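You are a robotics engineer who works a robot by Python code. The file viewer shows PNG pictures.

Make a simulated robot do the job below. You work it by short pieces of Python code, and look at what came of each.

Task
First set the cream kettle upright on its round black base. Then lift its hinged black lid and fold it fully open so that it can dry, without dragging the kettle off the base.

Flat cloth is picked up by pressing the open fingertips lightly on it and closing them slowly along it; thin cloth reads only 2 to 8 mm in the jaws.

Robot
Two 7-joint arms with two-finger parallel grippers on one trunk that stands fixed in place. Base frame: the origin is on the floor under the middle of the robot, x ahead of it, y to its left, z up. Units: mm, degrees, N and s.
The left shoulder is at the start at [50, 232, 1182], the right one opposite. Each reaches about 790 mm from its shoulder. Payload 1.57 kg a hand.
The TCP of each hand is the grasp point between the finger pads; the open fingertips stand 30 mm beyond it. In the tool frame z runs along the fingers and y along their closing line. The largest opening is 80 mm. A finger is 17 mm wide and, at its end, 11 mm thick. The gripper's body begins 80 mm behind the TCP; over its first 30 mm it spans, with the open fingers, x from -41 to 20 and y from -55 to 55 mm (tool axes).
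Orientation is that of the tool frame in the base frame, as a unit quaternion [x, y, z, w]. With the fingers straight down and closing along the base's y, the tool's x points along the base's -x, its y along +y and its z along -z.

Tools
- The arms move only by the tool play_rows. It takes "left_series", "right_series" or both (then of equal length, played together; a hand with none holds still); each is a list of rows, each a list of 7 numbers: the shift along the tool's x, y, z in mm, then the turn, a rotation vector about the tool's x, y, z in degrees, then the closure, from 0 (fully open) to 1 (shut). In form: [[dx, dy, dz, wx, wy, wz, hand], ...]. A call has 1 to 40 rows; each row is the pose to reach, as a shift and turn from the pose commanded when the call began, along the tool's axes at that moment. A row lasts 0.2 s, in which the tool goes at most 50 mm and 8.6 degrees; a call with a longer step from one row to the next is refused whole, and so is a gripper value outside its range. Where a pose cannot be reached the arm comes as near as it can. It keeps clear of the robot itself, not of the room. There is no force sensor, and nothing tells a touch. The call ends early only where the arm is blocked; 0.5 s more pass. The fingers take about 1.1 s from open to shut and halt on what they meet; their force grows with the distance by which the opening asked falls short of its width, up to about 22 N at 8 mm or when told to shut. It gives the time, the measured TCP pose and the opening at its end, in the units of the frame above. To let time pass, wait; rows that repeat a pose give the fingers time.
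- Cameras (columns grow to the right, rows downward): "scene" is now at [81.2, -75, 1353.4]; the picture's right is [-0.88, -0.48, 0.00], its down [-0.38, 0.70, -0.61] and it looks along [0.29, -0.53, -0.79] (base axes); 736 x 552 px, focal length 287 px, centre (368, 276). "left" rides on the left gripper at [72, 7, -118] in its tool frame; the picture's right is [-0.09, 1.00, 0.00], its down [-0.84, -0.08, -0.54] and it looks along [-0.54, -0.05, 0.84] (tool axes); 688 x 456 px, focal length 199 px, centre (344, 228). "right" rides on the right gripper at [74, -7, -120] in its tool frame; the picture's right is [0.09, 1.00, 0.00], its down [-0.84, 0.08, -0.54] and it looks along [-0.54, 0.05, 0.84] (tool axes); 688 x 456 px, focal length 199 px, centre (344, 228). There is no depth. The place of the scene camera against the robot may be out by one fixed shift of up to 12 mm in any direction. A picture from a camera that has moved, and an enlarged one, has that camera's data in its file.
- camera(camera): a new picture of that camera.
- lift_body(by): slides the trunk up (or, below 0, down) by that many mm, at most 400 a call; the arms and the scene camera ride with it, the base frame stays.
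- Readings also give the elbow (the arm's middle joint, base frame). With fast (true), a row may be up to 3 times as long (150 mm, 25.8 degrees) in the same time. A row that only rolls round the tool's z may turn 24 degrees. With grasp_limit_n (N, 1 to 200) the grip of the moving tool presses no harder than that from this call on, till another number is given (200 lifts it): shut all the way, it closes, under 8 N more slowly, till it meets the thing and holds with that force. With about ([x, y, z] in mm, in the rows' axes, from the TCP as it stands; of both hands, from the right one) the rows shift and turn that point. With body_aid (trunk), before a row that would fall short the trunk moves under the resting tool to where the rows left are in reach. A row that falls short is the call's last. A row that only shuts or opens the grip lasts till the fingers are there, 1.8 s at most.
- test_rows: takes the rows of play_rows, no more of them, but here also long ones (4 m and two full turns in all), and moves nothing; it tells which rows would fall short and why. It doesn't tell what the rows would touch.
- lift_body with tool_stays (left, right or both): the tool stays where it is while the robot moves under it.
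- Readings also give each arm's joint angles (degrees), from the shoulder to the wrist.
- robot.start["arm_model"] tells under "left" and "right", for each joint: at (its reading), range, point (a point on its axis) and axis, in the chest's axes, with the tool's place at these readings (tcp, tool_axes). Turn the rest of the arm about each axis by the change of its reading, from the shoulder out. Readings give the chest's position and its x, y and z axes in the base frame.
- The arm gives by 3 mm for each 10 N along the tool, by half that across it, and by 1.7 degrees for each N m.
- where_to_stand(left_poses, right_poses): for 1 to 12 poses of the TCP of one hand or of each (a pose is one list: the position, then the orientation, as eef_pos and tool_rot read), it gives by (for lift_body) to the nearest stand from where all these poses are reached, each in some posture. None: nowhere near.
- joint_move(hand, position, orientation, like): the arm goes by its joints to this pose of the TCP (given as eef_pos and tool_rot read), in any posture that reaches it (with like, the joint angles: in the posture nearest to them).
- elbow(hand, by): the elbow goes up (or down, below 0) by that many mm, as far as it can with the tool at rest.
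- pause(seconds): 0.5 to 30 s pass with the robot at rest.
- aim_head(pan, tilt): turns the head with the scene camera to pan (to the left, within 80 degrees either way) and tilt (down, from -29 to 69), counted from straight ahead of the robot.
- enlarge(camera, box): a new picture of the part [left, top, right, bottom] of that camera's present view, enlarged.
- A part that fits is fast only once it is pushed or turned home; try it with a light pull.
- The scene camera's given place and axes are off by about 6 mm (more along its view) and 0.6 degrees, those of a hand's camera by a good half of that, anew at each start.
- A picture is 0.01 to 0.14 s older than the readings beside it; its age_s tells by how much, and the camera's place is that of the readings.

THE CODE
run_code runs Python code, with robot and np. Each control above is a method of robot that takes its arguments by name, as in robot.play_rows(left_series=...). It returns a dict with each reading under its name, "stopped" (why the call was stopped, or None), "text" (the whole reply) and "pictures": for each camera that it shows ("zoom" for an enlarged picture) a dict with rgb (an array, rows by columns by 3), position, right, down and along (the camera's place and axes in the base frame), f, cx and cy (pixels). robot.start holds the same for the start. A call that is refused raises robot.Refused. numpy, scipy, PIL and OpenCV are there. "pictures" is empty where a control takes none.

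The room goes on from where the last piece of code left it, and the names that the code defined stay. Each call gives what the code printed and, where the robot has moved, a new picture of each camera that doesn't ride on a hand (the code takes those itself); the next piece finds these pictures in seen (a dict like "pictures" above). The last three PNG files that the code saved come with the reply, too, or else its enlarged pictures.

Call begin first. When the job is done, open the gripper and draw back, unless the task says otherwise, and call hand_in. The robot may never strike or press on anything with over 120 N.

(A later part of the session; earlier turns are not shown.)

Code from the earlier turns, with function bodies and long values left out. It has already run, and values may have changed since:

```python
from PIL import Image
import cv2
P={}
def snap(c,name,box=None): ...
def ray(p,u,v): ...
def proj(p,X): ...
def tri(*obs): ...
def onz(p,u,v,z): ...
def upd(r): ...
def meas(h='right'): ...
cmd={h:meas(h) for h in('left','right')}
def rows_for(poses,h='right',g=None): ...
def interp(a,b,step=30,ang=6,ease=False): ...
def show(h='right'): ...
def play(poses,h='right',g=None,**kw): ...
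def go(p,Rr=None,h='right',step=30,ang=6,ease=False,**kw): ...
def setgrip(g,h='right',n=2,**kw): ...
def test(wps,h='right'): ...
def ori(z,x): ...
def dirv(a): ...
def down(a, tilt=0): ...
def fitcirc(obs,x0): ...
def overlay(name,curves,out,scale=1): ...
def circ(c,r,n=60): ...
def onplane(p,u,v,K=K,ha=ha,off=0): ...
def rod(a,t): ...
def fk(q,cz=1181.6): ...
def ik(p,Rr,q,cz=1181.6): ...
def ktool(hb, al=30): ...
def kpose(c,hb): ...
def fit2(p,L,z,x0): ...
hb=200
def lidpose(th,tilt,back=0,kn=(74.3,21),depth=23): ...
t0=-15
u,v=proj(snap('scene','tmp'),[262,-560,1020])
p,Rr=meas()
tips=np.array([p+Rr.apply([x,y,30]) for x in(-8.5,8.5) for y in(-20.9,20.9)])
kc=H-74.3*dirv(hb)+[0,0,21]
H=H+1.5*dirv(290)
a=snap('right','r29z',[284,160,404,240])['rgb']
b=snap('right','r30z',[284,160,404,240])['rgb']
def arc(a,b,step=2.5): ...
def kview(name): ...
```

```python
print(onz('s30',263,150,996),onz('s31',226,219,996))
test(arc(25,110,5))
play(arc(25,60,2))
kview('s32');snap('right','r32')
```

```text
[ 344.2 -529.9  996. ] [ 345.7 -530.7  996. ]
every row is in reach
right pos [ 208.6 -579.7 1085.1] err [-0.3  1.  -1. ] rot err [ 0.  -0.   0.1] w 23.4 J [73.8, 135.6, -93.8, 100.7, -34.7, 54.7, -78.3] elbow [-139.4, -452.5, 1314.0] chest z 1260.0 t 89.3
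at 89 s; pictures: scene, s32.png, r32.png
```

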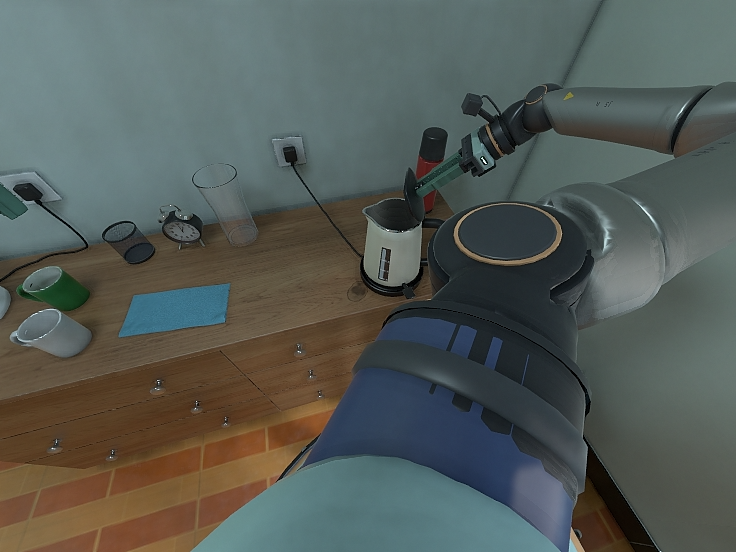

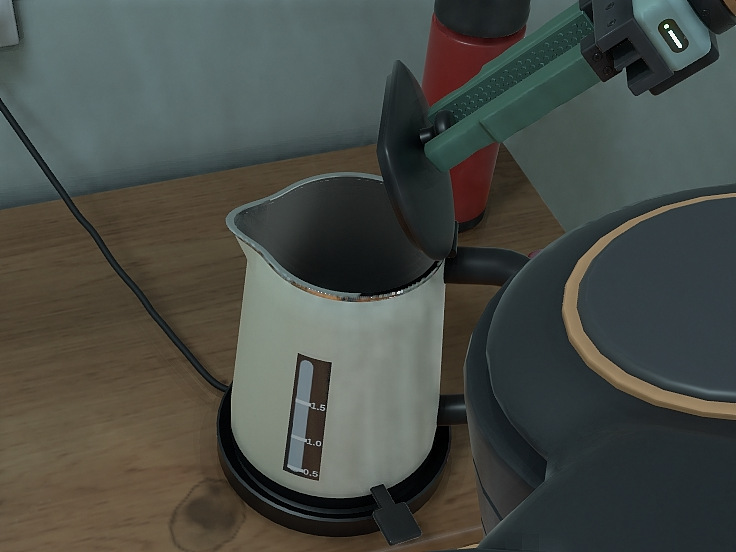

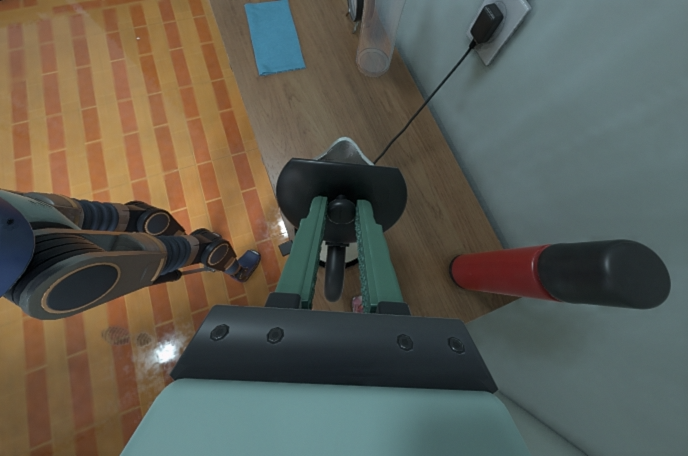

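```python
def gray(p): return cv2.cvtColor(p['rgb'],cv2.COLOR_RGB2GRAY).astype(np.float32)
ref=P['s32']
def track(p,box):
    x0,y0,x1,y1=box
    T=gray(ref)[y0:y1,x0:x1];I=gray(p)[y0-25:y1+25,x0-25:x1+25]
    m=cv2.matchTemplate(I,T,cv2.TM_CCOEFF_NORMED);_,s,_,(x,y)=cv2.minMaxLoc(m)
    return np.array([x-25,y-25])
def chk(name):
    p=kview(name)
    k=track(p,(170,480,245,525))
    sp=track(p,(215,190,280,260))-k;ga=track(p,(275,420,335,485))-k
    print(name,'spout',sp,'gauge',ga,'knot',k);return sp
play(arc(60,84,2));chk('s33')
th=84
while th<100:
    play(arc(th,th+4,2));th+=4
    sp=chk('s34')
    if np.abs(sp).max()>4:break
print(th);snap('right','r34')
```

```text
right pos [ 174.6 -594.3 1079.2] err [ 0.8 -0.9 -0.1] rot err [-0.1 -0.3  0.2] w 23.4 J [97.4, 141.1, -108.8, 87.7, -22.4, 68.3, -97.9] elbow [-164.8, -428.7, 1224.2] chest z 1260.0 t 91.9
s33 spout [7 0] gauge [7 0] knot [0 0]
right pos [ 168.8 -596.3 1077.1] err [ 0.4 -0.9  0.4] rot err [-0.1 -0.1  0.1] w 23.4 J [100.7, 141.7, -110.7, 84.9, -20.7, 71.2, -100.1] elbow [-163.5, -427.0, 1213.9] chest z 1260.0 t 92.6
s34 spout [14 -2] gauge [ 9 -1] knot [0 0]
88
at 93 s; pictures: scene, s33.png, s34.png, r34.png
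```

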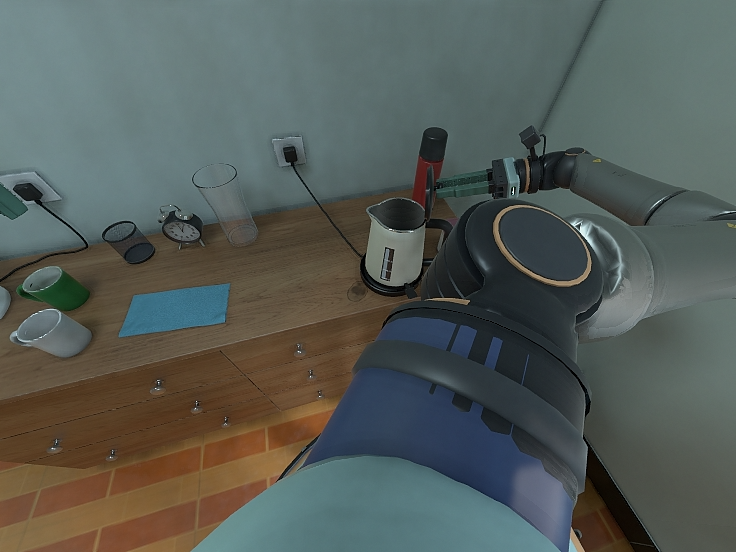

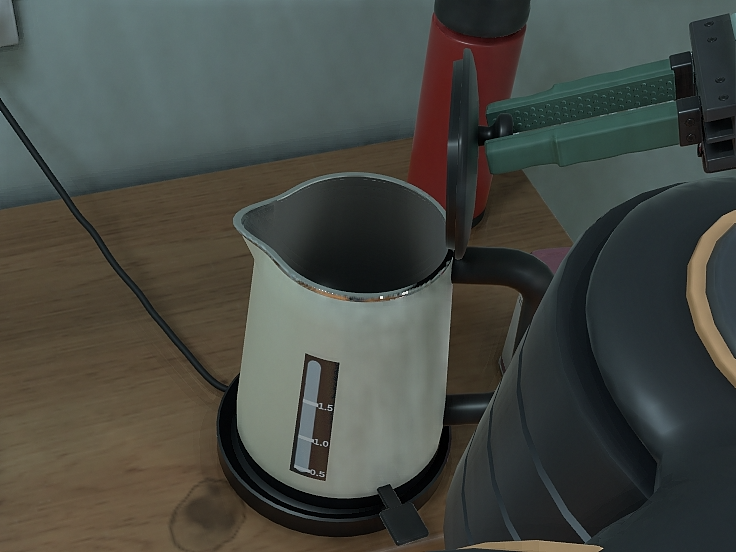

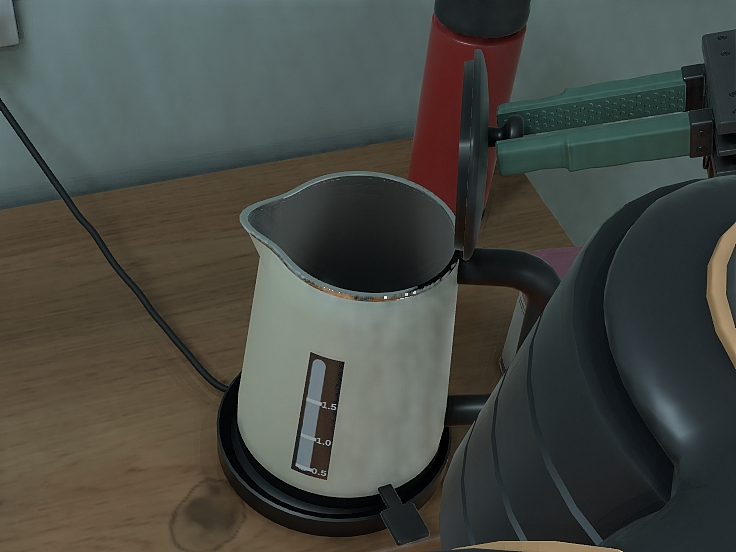

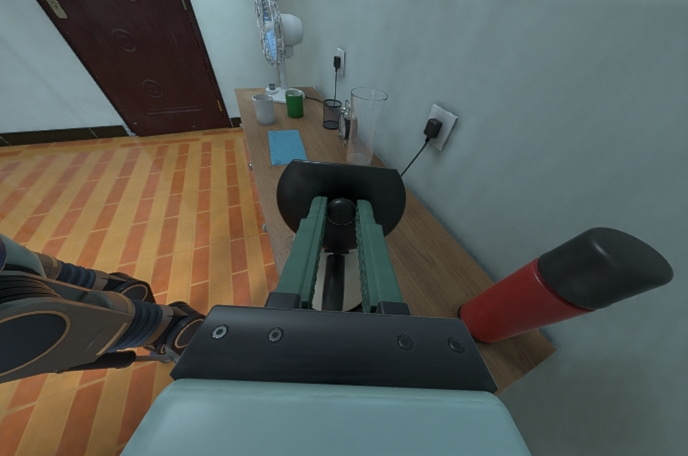

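```python
def hview(name):
    s=robot.camera(camera='scene')['pictures']['scene']
    u,v=proj(s,[205,-580,1035]);p=snap('scene',name,[int(u-54),int(v-40),int(u+54),int(v+41)])
    return (255*(p['rgb']/255.)**0.6).astype(np.uint8)
a=hview('h1')
play(arc(88,82,2));chk('s35')
b=hview('h2')
play(arc(82,76,2));chk('s36')
c=hview('h3')
Image.fromarray(np.hstack([x[:,200:560] for x in(a,b,c)])).save('o1.png')
Image.fromarray(np.hstack([P[k]['rgb'][30:,190:580] for k in('s34','s35','s36')])).save('o2.png')
```

```text
right pos [ 176.3 -594.1 1079.7] err [-0.3 -1.7 -0.8] rot err [-0.   0.1 -0.1] w 23.4 J [95.2, 140.8, -107.7, 89.1, -23.3, 66.8, -96.4] elbow [-164.6, -433.3, 1234.2] chest z 1259.9 t 93.6
s35 spout [7 0] gauge [7 0] knot [0 0]
right pos [ 185.2 -590.1 1082.5] err [ 0.  -0.8 -0.8] rot err [ 0.1  0.1 -0.2] w 23.4 J [89.6, 139.7, -104.4, 93.0, -25.9, 62.6, -92.1] elbow [-163.2, -436.2, 1255.2] chest z 1259.9 t 94.5
s36 spout [7 0] gauge [7 0] knot [0 0]
at 95 s; pictures: scene, h3.png, o1.png, o2.png
```

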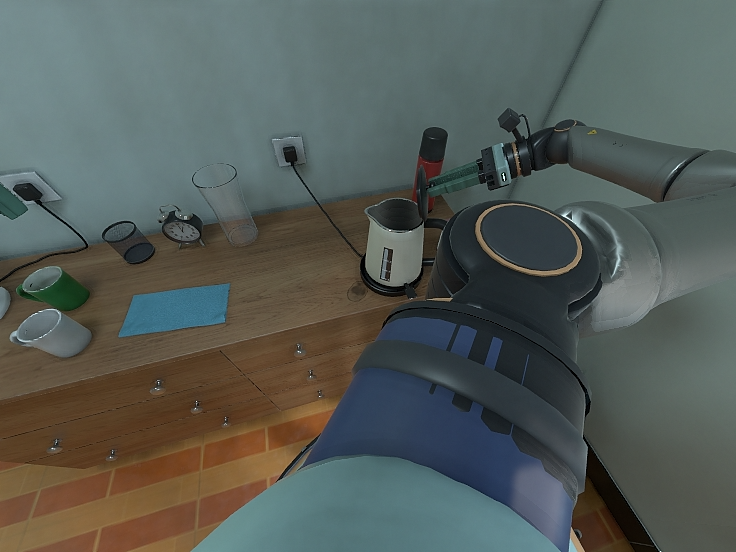

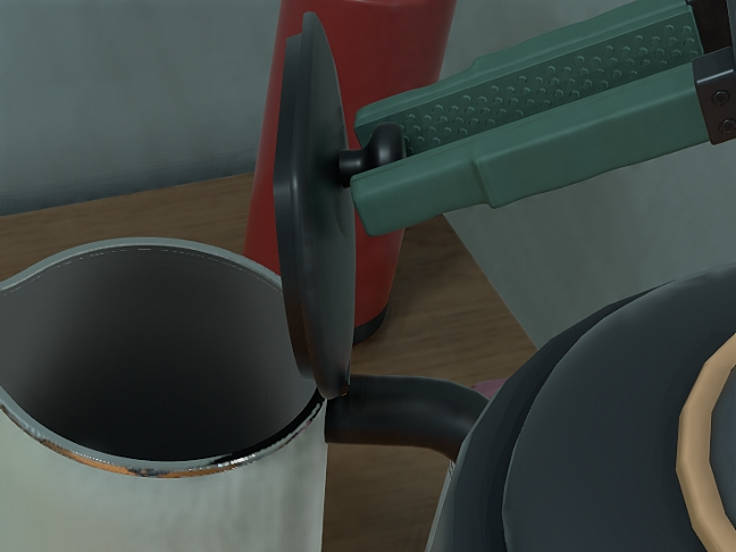

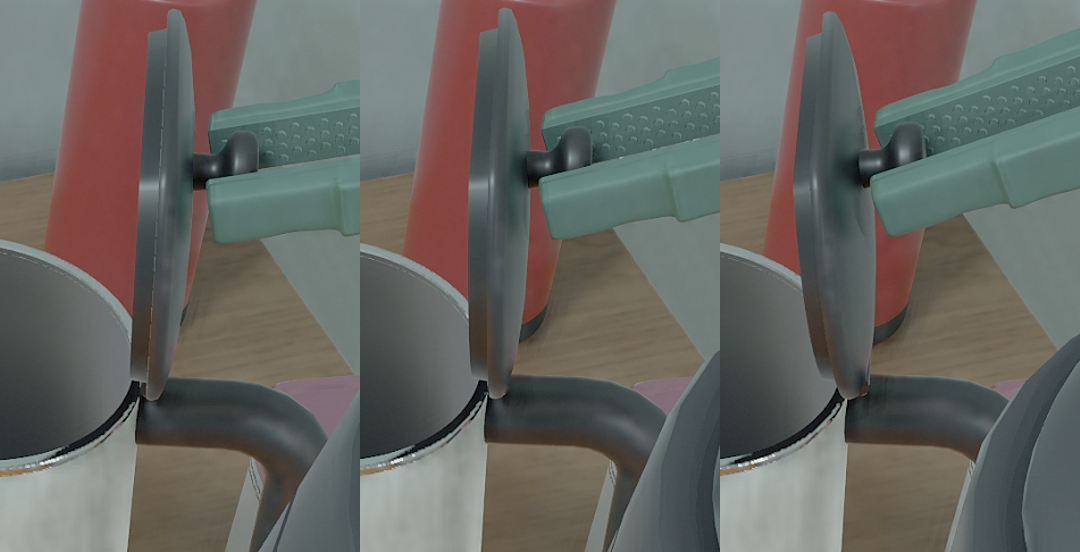

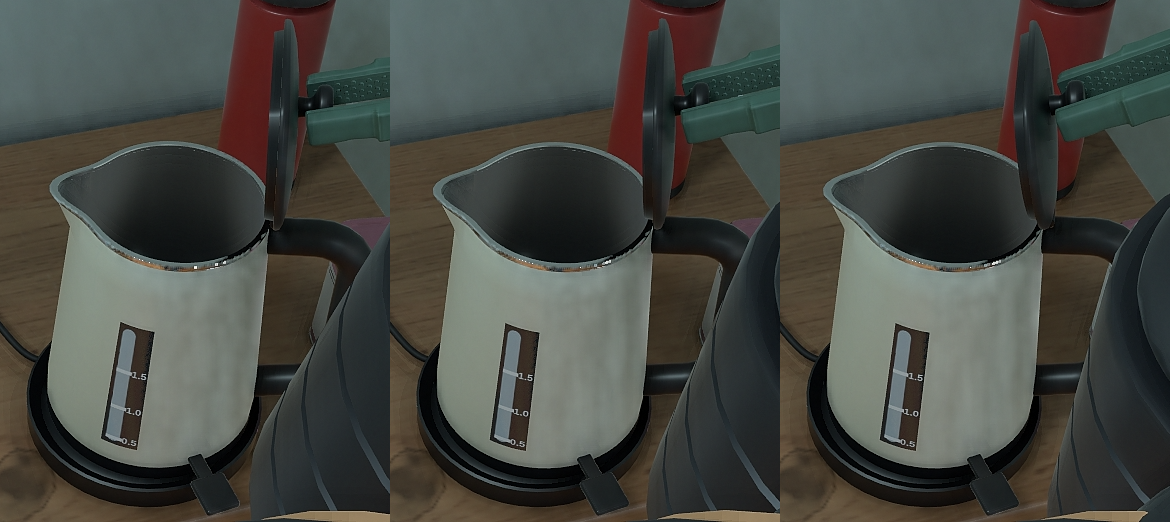

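```python
ref=P['s36']
H=H+3.7*dirv(hb);t0=-12.2
print(lidpose(73.2,t0+73.2)[0],cmd['right'][0])
setgrip(1.0,n=3,grasp_limit_n=200)
def lidtop(p):
    # rightmost/upper lid corner by template
    return None
def arc2(a,b,dr,step=1.5):
    n=int(np.ceil(abs(b-a)/step));s=1+dr/77.2
    return [lidpose(th,t0+th,kn=(74.3*s,21*s)) for th in np.linspace(a,b,n+1)[1:]]
th=73.2;ims=[]
for nx in (78,81,84,87):
    play(arc2(th,nx,-1.0));th=nx
    sp=chk('s37');ims.append(P['s37']['rgb'][30:,215:560])
    if np.abs(sp).max()>5:break
Image.fromarray(np.hstack(ims)).save('o1.png');snap('right','r37')
```

```text
[ 185.2 -589.3 1083.3] [ 185.2 -589.3 1083.3]
right pos [ 185.4 -590.1 1082.5] err [ 0.2 -0.8 -0.8] rot err [ 0.1  0.1 -0.2] w 22.8 J [89.5, 139.6, -104.3, 93.0, -26.0, 62.6, -92.0] elbow [-160.8, -437.9, 1256.0] chest z 1259.9 t 95.2
right pos [ 178.2 -591.7 1081. ] err [-0.2  0.1  0.5] rot err [ 0.  -0.2 -0.1] w 22.8 J [94.2, 140.6, -107.2, 89.8, -23.6, 66.0, -95.8] elbow [-164.1, -433.2, 1239.5] chest z 1260.0 t 96.5
s37 spout [0 0] gauge [0 0] knot [0 0]
right pos [ 174.4 -592.8 1078.2] err [ 0.2  0.5 -0.8] rot err [-0.  -0.  -0.4] w 22.8 J [96.8, 141.3, -108.7, 88.1, -22.3, 67.8, -97.7] elbow [-168.0, -432.2, 1226.5] chest z 1259.9 t 97.2
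s37 spout [0 0] gauge [0 0] knot [0 0]
right pos [ 169.6 -594.4 1077.4] err [-0.5  0.4  0.1] rot err [ 0.1 -0.1 -0. ] w 22.8 J [99.6, 141.7, -110.2, 85.9, -20.9, 70.1, -99.5] elbow [-164.8, -427.8, 1216.5] chest z 1259.9 t 97.9
s37 spout [ 5 -2] gauge [2 0] knot [0 0]
right pos [ 166.6 -596.3 1075.6] err [ 0.5 -0.1  0.2] rot err [-0.1 -0.1 -0.1] w 22.8 J [102.1, 142.1, -111.6, 83.9, -19.7, 72.3, -101.2] elbow [-162.9, -428.5, 1205.9] chest z 1260.0 t 98.6
s37 spout [ 9 -3] gauge [ 3 -1] knot [0 0]
at 99 s; pictures: scene, s37.png, o1.png, r37.png
```

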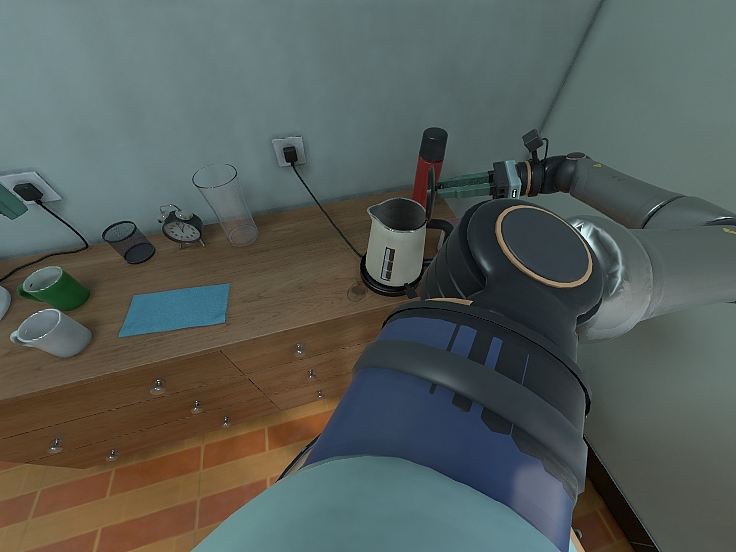

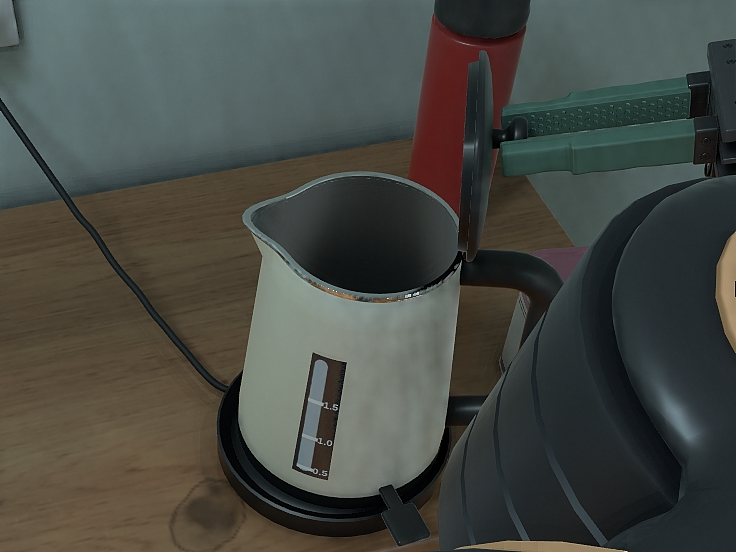

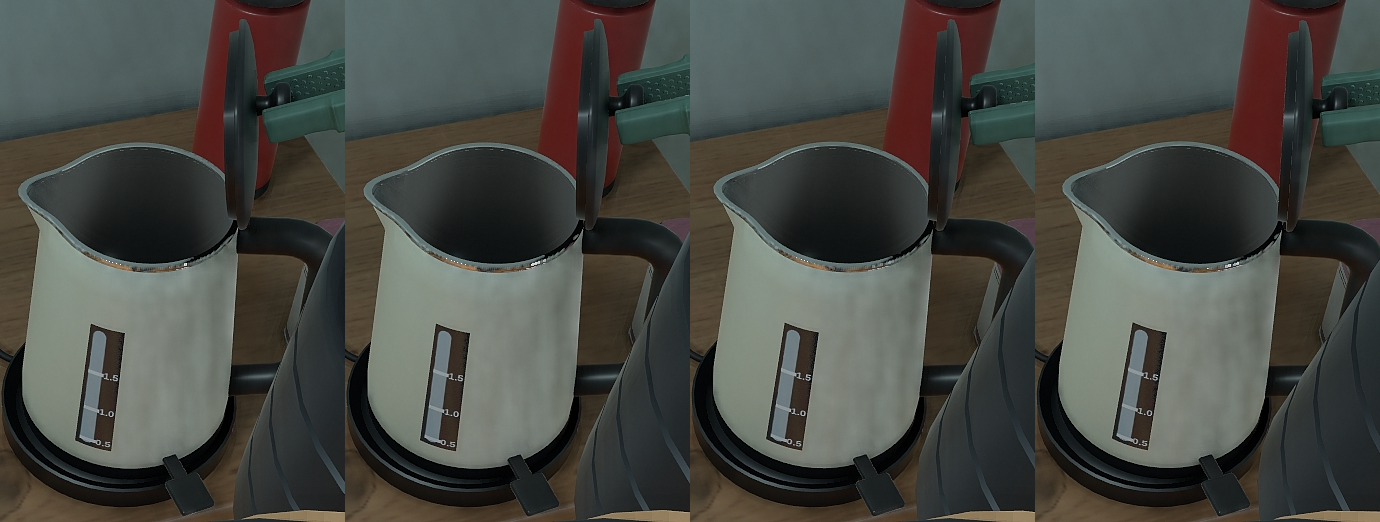

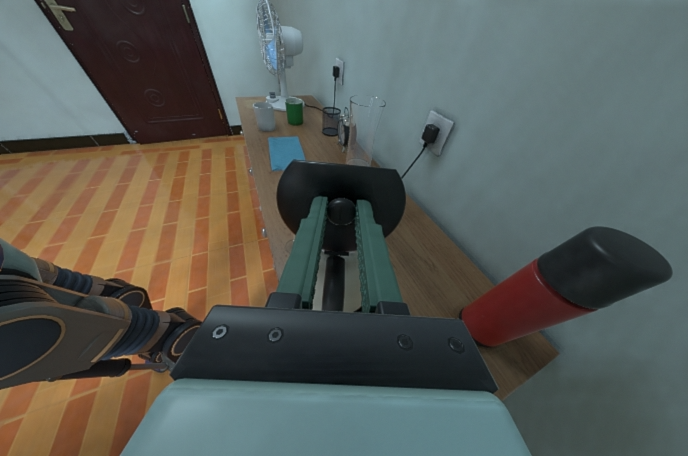

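```python
play(arc2(87,81.5,-0.7));chk('s38')
a=hview('h4')
setgrip(0.66,n=2)
setgrip(0.5,n=2)
upd(robot.pause(seconds=2))
chk('s39');b=hview('h5')
Image.fromarray(np.hstack([x[:,150:600] for x in(a,b)])).save('o1.png');snap('right','r39')
Image.fromarray(P['s39']['rgb']).save('s39.png')
```

```text
right pos [ 173.9 -592.9 1078.1] err [ 0.4  0.7 -0.9] rot err [ 0.1 -0.3 -0.2] w 22.8 J [97.4, 141.4, -109.1, 87.8, -22.0, 68.0, -98.0] elbow [-167.8, -431.3, 1223.7] chest z 1259.9 t 99.7
s38 spout [1 0] gauge [0 0] knot [0 0]
right pos [ 174.  -593.2 1078.2] err [ 0.5  0.4 -0.8] rot err [ 0.1 -0.2  0.2] w 27.2 J [97.5, 141.0, -109.1, 87.3, -22.0, 68.7, -98.2] elbow [-166.4, -431.2, 1222.9] chest z 1259.9 t 100.7
right pos [ 174.  -593.1 1078.2] err [ 0.5  0.5 -0.8] rot err [ 0.1 -0.2  0.2] w 40.1 J [97.5, 141.0, -109.1, 87.3, -22.0, 68.6, -98.2] elbow [-166.4, -431.2, 1222.9] chest z 1259.9 t 101.5
s39 spout [1 0] gauge [1 0] knot [0 0]
at 104 s; pictures: scene, o1.png, r39.png, s39.png
```

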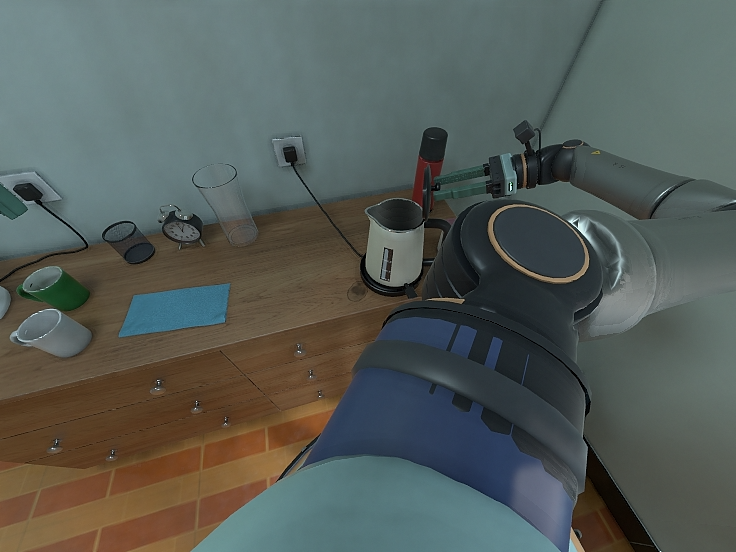

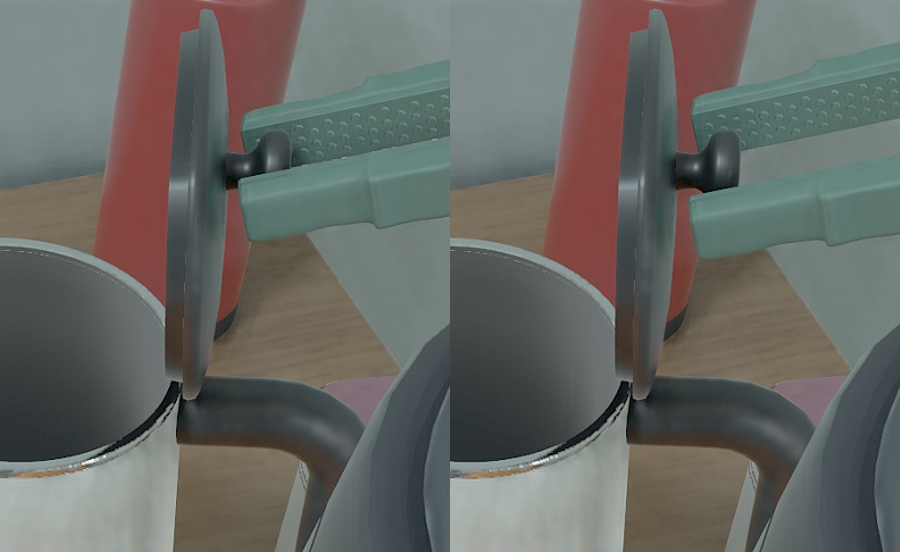

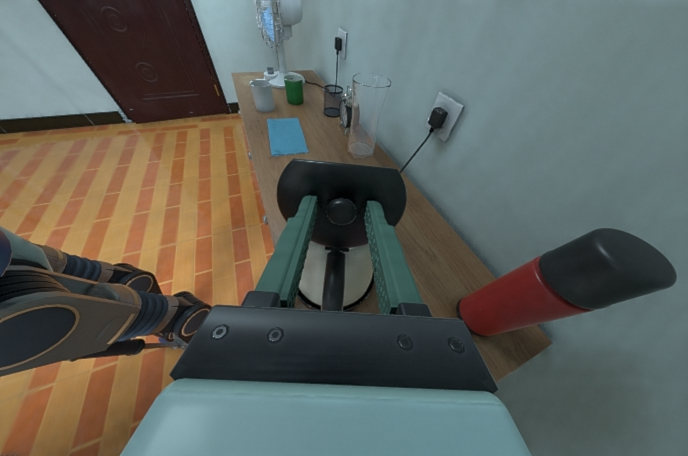

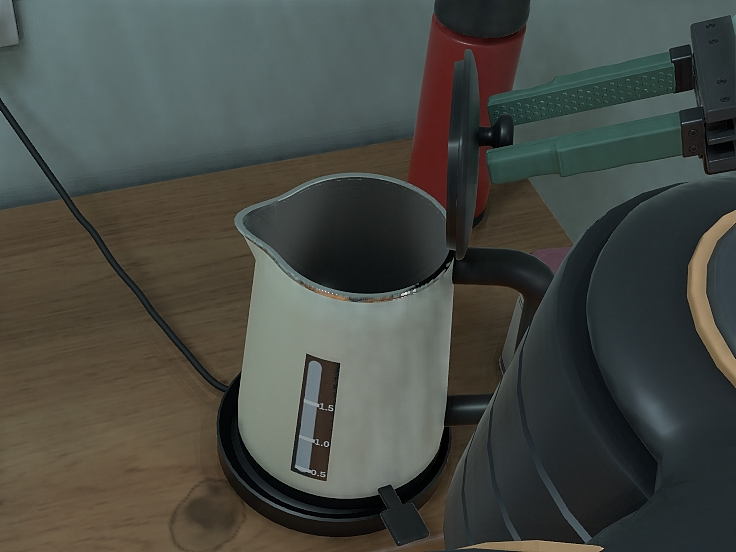

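```python
p,Rr=cmd['right']
p1=p-Rr.apply([0,0,45])
p2=np.array([130,-610,1150.]);R2=lidpose(0,35)[1]
test([(p1,Rr)]+interp((p1,Rr),(p2,R2),30,10))
go(p1,Rr,step=10)
snap('right','r40')
snap('right','r40z',[269,230,404,320])
Image.fromarray((255*(P['r40z']['rgb']/255.)**0.55).astype(np.uint8)).save('r40z.png')
```

```text
every row is in reach
right pos [ 133.7 -608.  1094. ] err [-0.2 -0.1 -0.9] rot err [ 0.1 -0.2  0.2] w 40.1 J [95.5, 142.9, -106.0, 81.9, -20.9, 76.5, -99.2] elbow [-171.4, -424.9, 1235.0] chest z 1259.9 t 104.9
at 105 s; pictures: scene, r40.png, r40z.png
```

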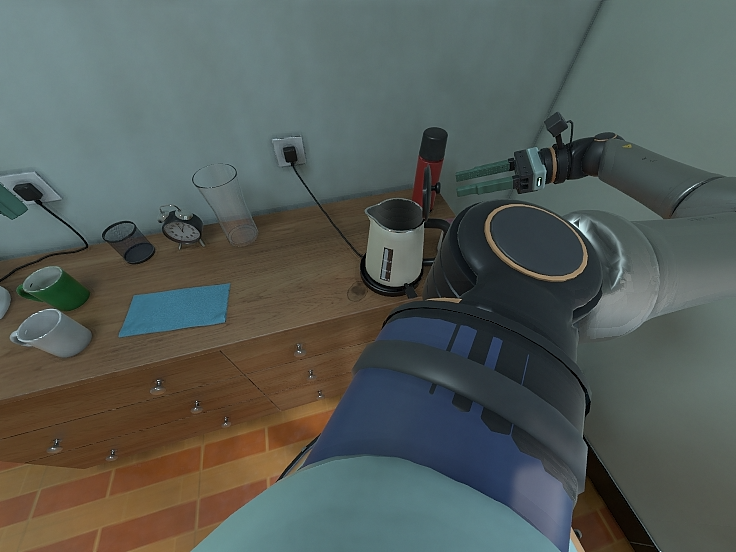

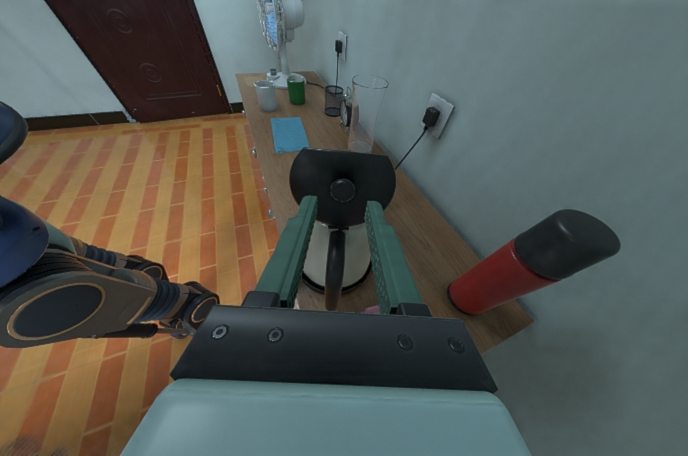

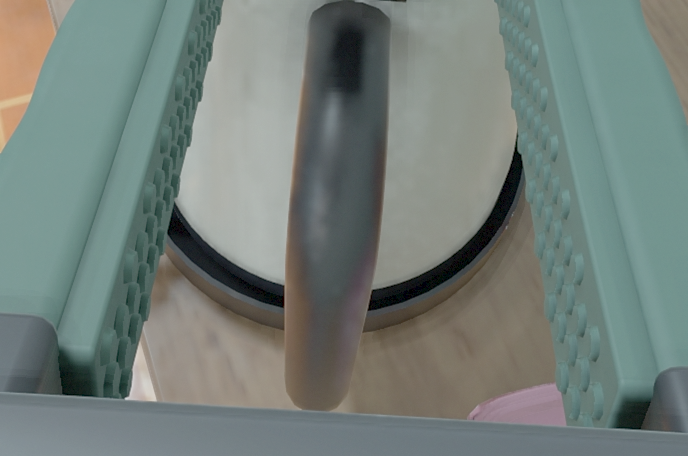

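```python
bar=np.array([144.5,-604.1,925.])
def barpose(back=0,shift=0,tilt=45):
    Rr=lidpose(0,tilt)[1]
    return bar-shift*dirv(hb)-Rr.apply([0,0,17+back]),Rr
w1=(np.array([95,-622,1050.]),lidpose(0,50)[1])
r=test([w1,barpose(70),barpose(40),barpose(0),barpose(0,5)])
if 'every row' in r['text']:
    go(*w1,step=15,ang=5)
    go(*barpose(45),step=15,ang=5)
    snap('right','r41')
    snap('right','r41z',[254,130,434,290])
    p,Rr=meas();print(proj('r41z',[bar+[0,0,dz] for dz in(-30,0,20)]))
```

```text
every row is in reach
right pos [  95.5 -621.2 1050.4] err [0.5 0.8 0.4] rot err [ 0.1 -0.1  0.1] w 40.1 J [85.6, 141.6, -106.1, 81.9, -30.9, 72.1, -98.9] elbow [-172.6, -432.7, 1269.0] chest z 1259.9 t 107.1
right pos [ 104.3 -619.6  969.7] err [ 1.  -0.5  0.9] rot err [-0.  -0.3  0.4] w 40.1 J [91.8, 137.4, -118.3, 80.0, -35.3, 63.3, -102.6] elbow [-151.5, -445.0, 1242.9] chest z 1260.0 t 108.7
[[337.5 200.8]
 [342.5 170. ]
 [346.8 143.7]]
at 109 s; pictures: scene, r41.png, r41z.png
```

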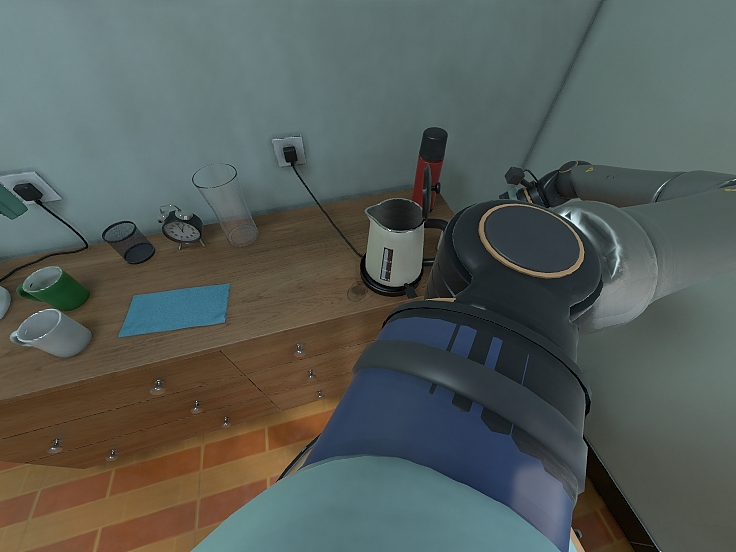

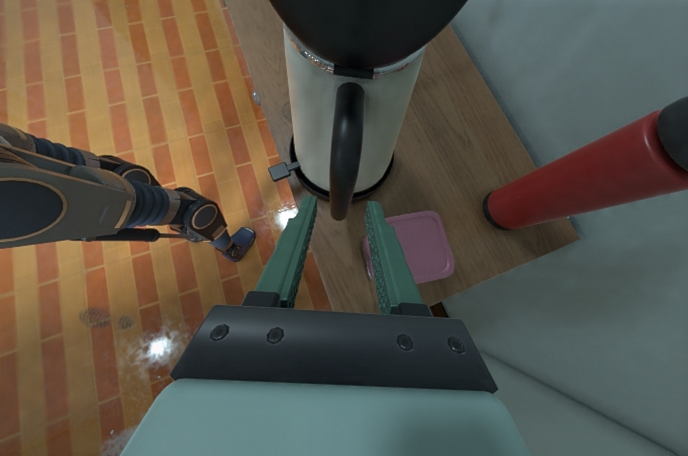

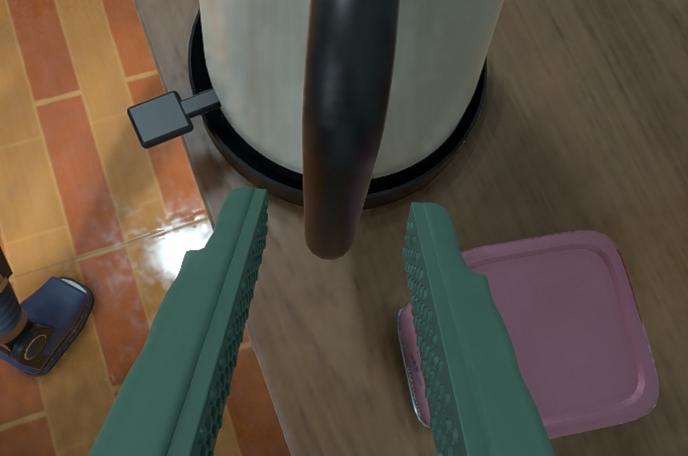

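```python
snap('right','r41f',[284,140,404,220])
Image.fromarray((255*(P['r41f']['rgb']/255.)**0.55).astype(np.uint8)).save('o1.png')
print(fit2('r41z',[(189,50),(199,105),(235,155),(295,189),(380,191),(440,158),(478,105),(487,65)],800,[265,-562,90]))
print(fit2('r41z',[(208,70),(222,113),(255,154),(300,174),(375,178),(425,158),(460,115)],810,[265,-562,80]))
print('tin corner',tri(('r41z',590,232),('r24z',600,137)) , onz('r41z',470,250,905),onz('r41z',420,420,905))
bar[2]=930
go(*barpose(0),step=10)
setgrip(0.66,n=2)
snap('right','r42z',[254,130,434,290])
chk('s42')
```

```text
(array([ 264.3, -557.6,   89.6]), array([-0.4, -0.2,  0.2,  0.8,  0.3, -1.4, -0.6,  1.2]))
(array([ 256.2, -561.7,   76.9]), array([-0.1, -0.2,  1.1, -0.7, -0.5,  0.6, -0.1]))
tin corner (array([ 157.1, -670.5,  943.8]), [13.8, 13.8]) [ 144.4 -657.5  905. ] [  80.2 -663.6  905. ]
right pos [ 133.7 -608.5  942. ] err [ 0.5 -0.3 -0. ] rot err [-0.1 -0.2  0.4] w 40.1 J [95.2, 134.8, -123.4, 82.0, -36.2, 57.1, -101.5] elbow [-143.5, -453.5, 1233.0] chest z 1260.0 t 110.0
right pos [ 133.6 -608.2  941.9] err [ 0.4  0.  -0.1] rot err [-0.1 -0.1 -0.1] w 27.1 J [95.0, 135.0, -123.4, 82.5, -36.1, 56.6, -101.2] elbow [-144.1, -450.5, 1233.0] chest z 1259.9 t 110.8
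s42 spout [1 0] gauge [1 0] knot [0 0]
at 111 s; pictures: scene, o1.png, r42z.png, s42.png
```

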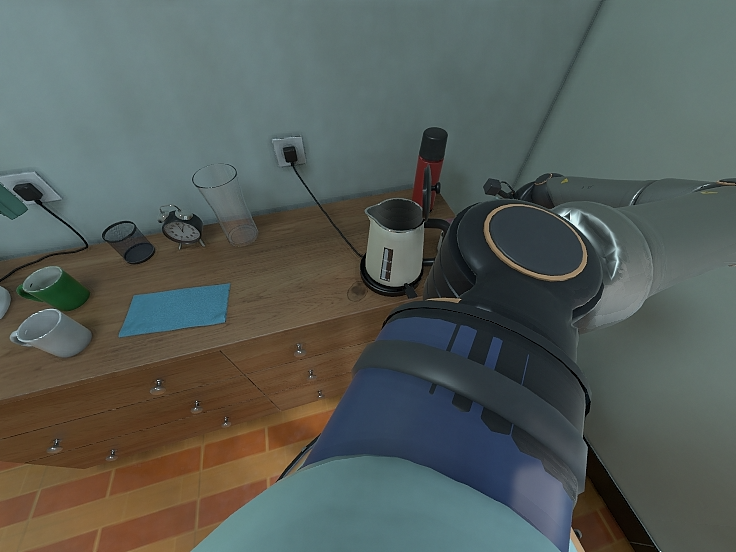

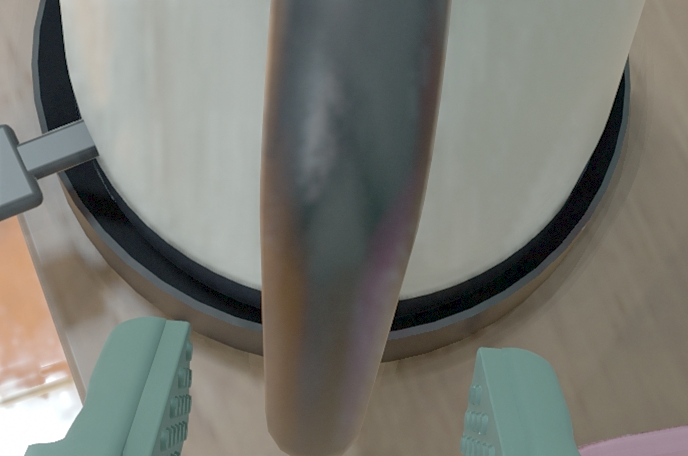

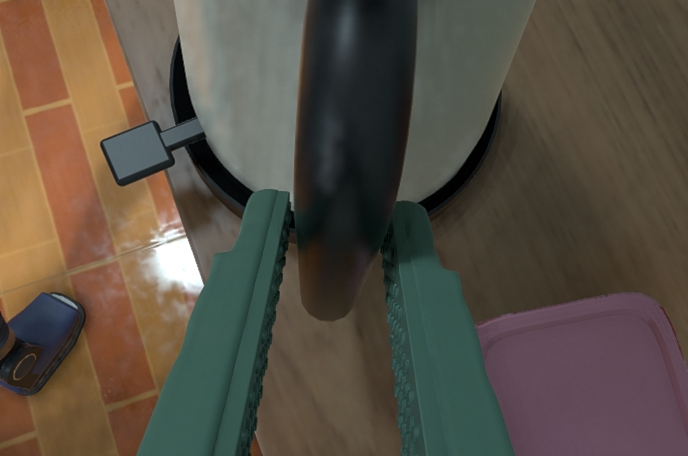

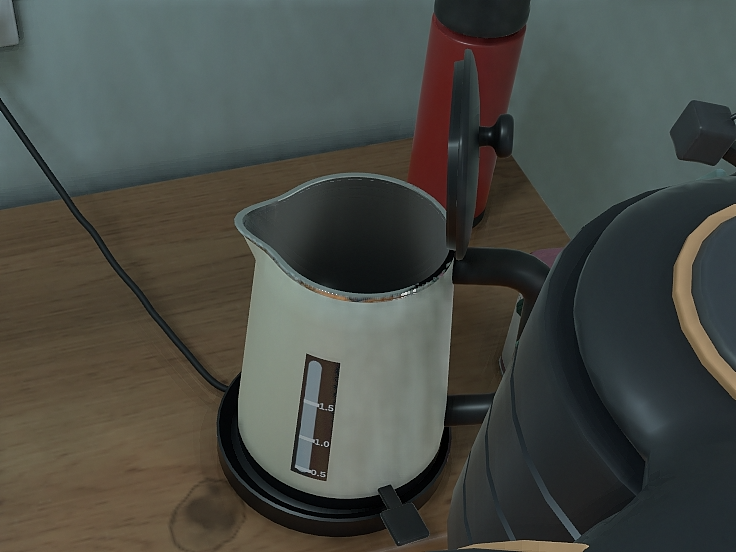

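```python
setgrip(1.0,n=3,grasp_limit_n=12)
go(*barpose(0,5.2),step=1.3)
chk('s43')
setgrip(0.66,n=2,grasp_limit_n=200)
setgrip(0.5,n=2)
chk('s44')
go(*barpose(50,5.2),step=10)
snap('right','r44f',[284,140,404,220])
Image.fromarray((255*(P['r44f']['rgb']/255.)**0.55).astype(np.uint8)).save('o1.png')
chk('s45')
```

```text
right pos [ 133.9 -608.5  941.9] err [ 0.7 -0.3 -0.1] rot err [-0.  -0.1 -0.1] w 22.8 J [95.0, 134.9, -123.4, 82.4, -36.1, 56.6, -101.1] elbow [-142.7, -452.8, 1232.5] chest z 1259.9 t 112.0
right pos [ 137.9 -607.   942.3] err [-0.2 -0.6  0.3] rot err [-0.1 -0.1 -0.2] w 22.8 J [94.9, 134.6, -123.5, 83.1, -36.2, 55.8, -100.6] elbow [-142.6, -455.0, 1233.6] chest z 1259.9 t 113.5
s43 spout [-8 -1] gauge [-7 -1] knot [0 0]
right pos [ 138.1 -607.   942.3] err [ 0.  -0.6  0.3] rot err [ 0.1 -0.3 -0.2] w 26.9 J [95.0, 134.6, -123.5, 83.0, -36.1, 55.9, -100.6] elbow [-143.6, -455.0, 1230.7] chest z 1260.0 t 114.0
right pos [ 138.3 -606.9  942.5] err [ 0.2 -0.5  0.5] rot err [-0.2  0.2 -0.3] w 39.6 J [94.5, 134.5, -123.3, 83.5, -36.4, 55.4, -100.2] elbow [-142.3, -454.6, 1234.9] chest z 1259.9 t 114.8
s44 spout [-7 -1] gauge [-7 -1] knot [0 0]
right pos [ 105.7 -617.6  975.8] err [ 0.8  0.9 -1.6] rot err [-0.2  0.2 -0.3] w 39.6 J [89.7, 137.9, -116.7, 82.0, -35.1, 62.3, -101.1] elbow [-157.7, -442.0, 1250.5] chest z 1259.9 t 116.5
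s45 spout [-7 -1] gauge [-7 -1] knot [0 0]
at 116 s; pictures: scene, r44f.png, o1.png, s45.png
```

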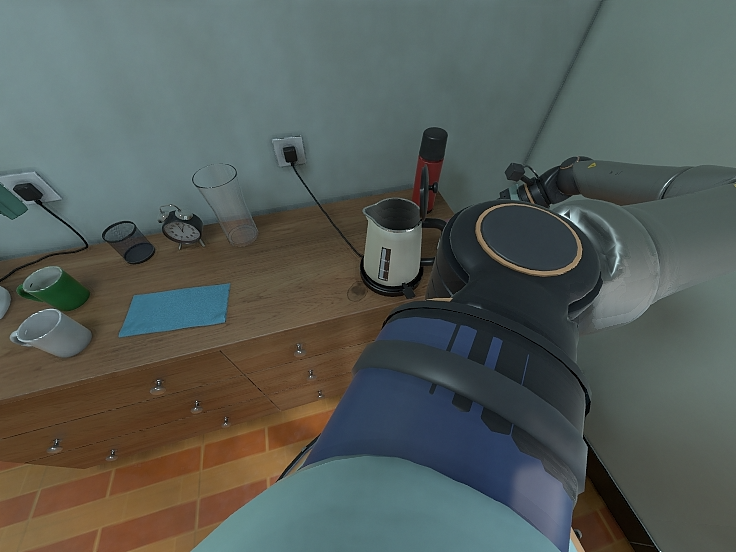

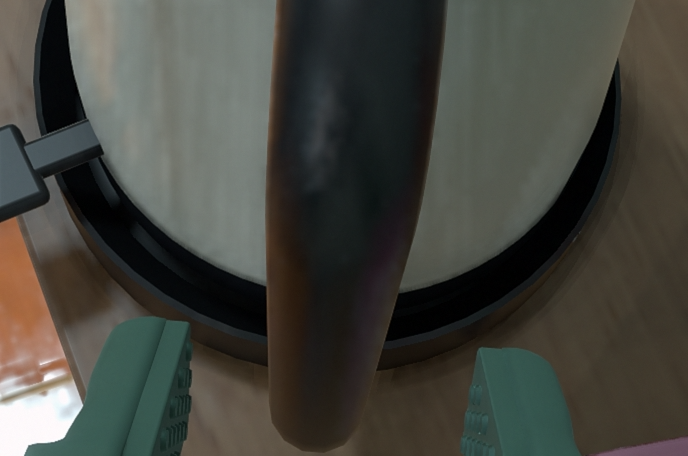

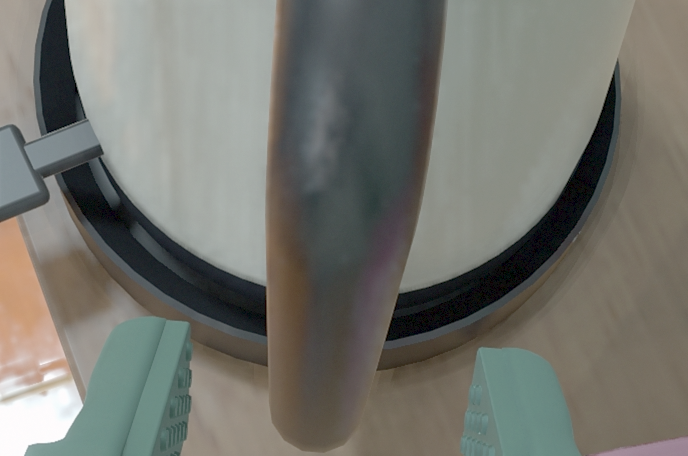

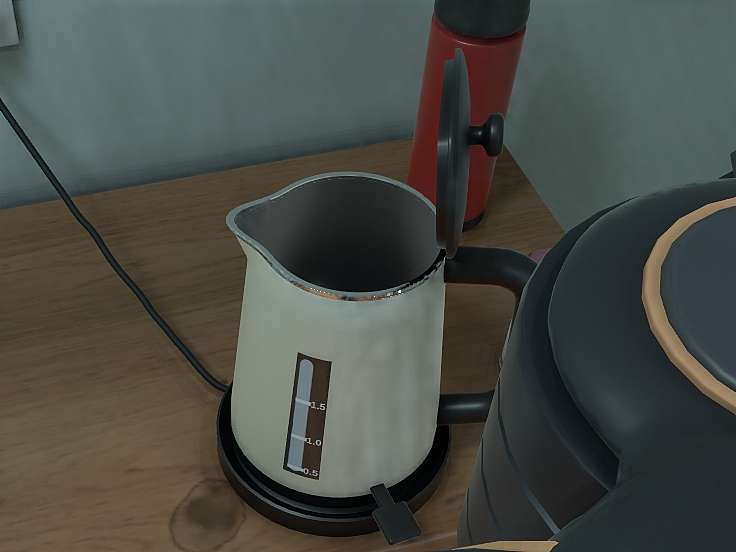

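```python
go(np.array([75,-625,1080.]),lidpose(0,45)[1],step=20)
w2=(np.array([120,-590,1230.]),lidpose(0,15)[1])
r=test([w2])
if 'every row' in r['text']: go(*w2,step=20,ang=5)
setgrip(0.0,n=2)
ref=kview('s46')
upd(robot.pause(seconds=15))
p=kview('s47')
k=track(p,(170,480,245,525))
print('lid',track(p,(432,45,505,160))-k,'spout',track(p,(215,190,280,260))-k)
snap('right','r47')
```

```text
right pos [  75.6 -625.3 1081.4] err [ 0.6 -0.3  1.4] rot err [-0.2  0.2 -0.3] w 39.6 J [78.0, 144.1, -100.3, 84.0, -31.3, 73.3, -96.3] elbow [-173.7, -422.4, 1303.9] chest z 1259.9 t 118.3
every row is in reach
right pos [ 121.4 -588.4 1229.4] err [ 1.4  1.6 -0.6] rot err [-0.1 -0.2  0.1] w 39.6 J [59.6, 143.5, -58.8, 97.1, -51.8, 89.7, -57.2] elbow [-141.2, -420.8, 1383.5] chest z 1260.3 t 120.6
right pos [ 121.2 -588.5 1229.4] err [ 1.2  1.5 -0.6] rot err [-0.1 -0.2  0.1] w 79.9 J [59.6, 143.5, -58.9, 97.1, -51.8, 89.6, -57.2] elbow [-141.2, -420.8, 1383.5] chest z 1260.3 t 121.7
lid [0 0] spout [0 0]
at 137 s; pictures: scene, s46.png, s47.png, r47.png
```

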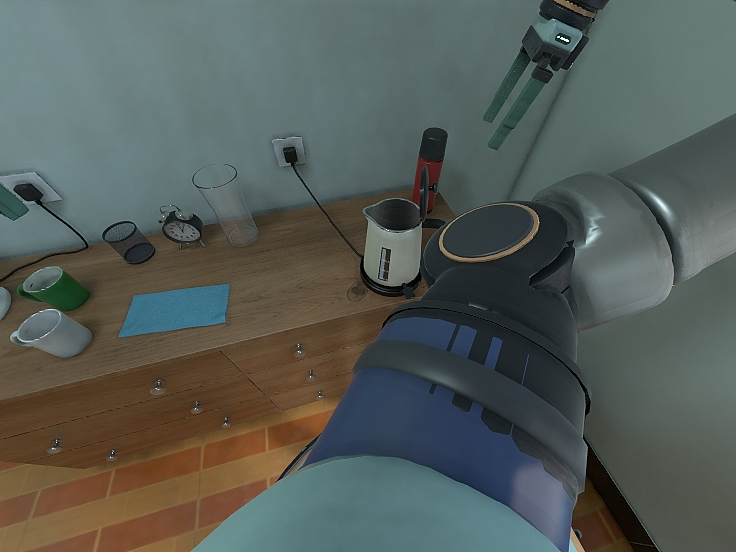

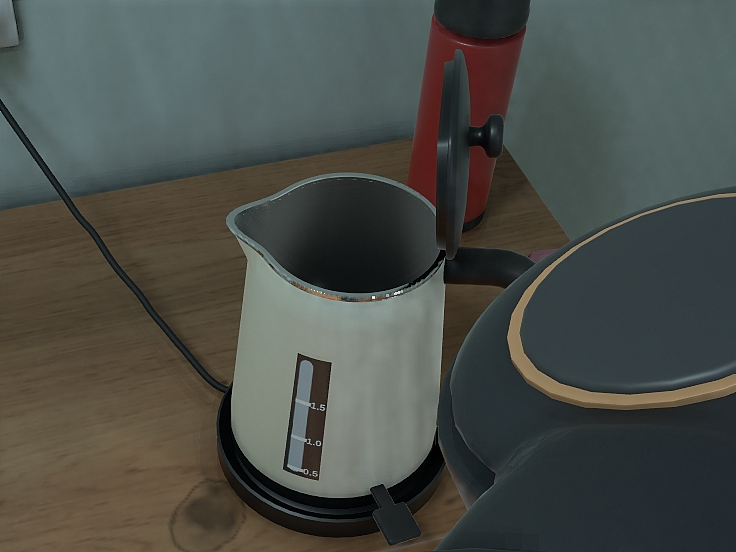

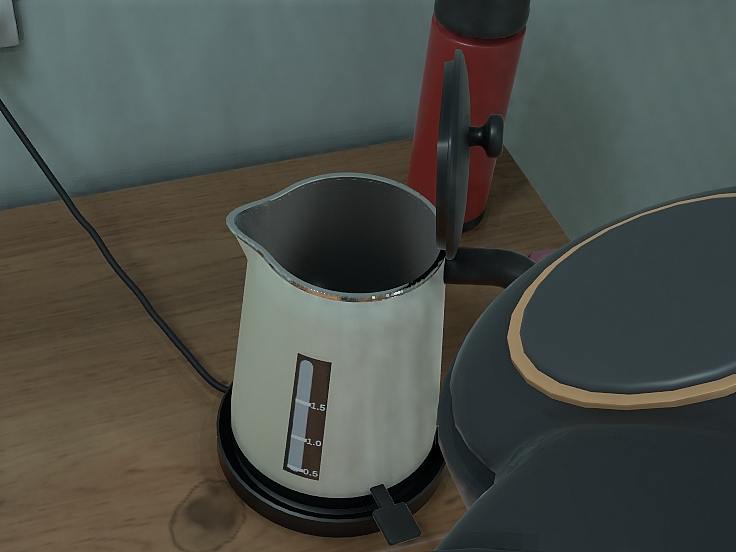

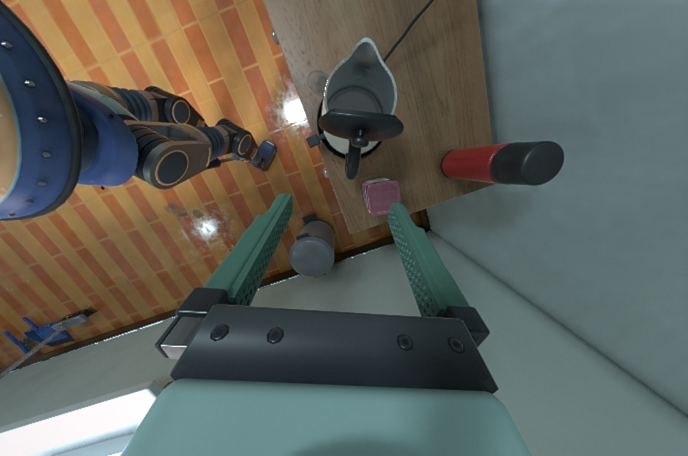

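Request:
hand_in()

```text
Handed in.
```

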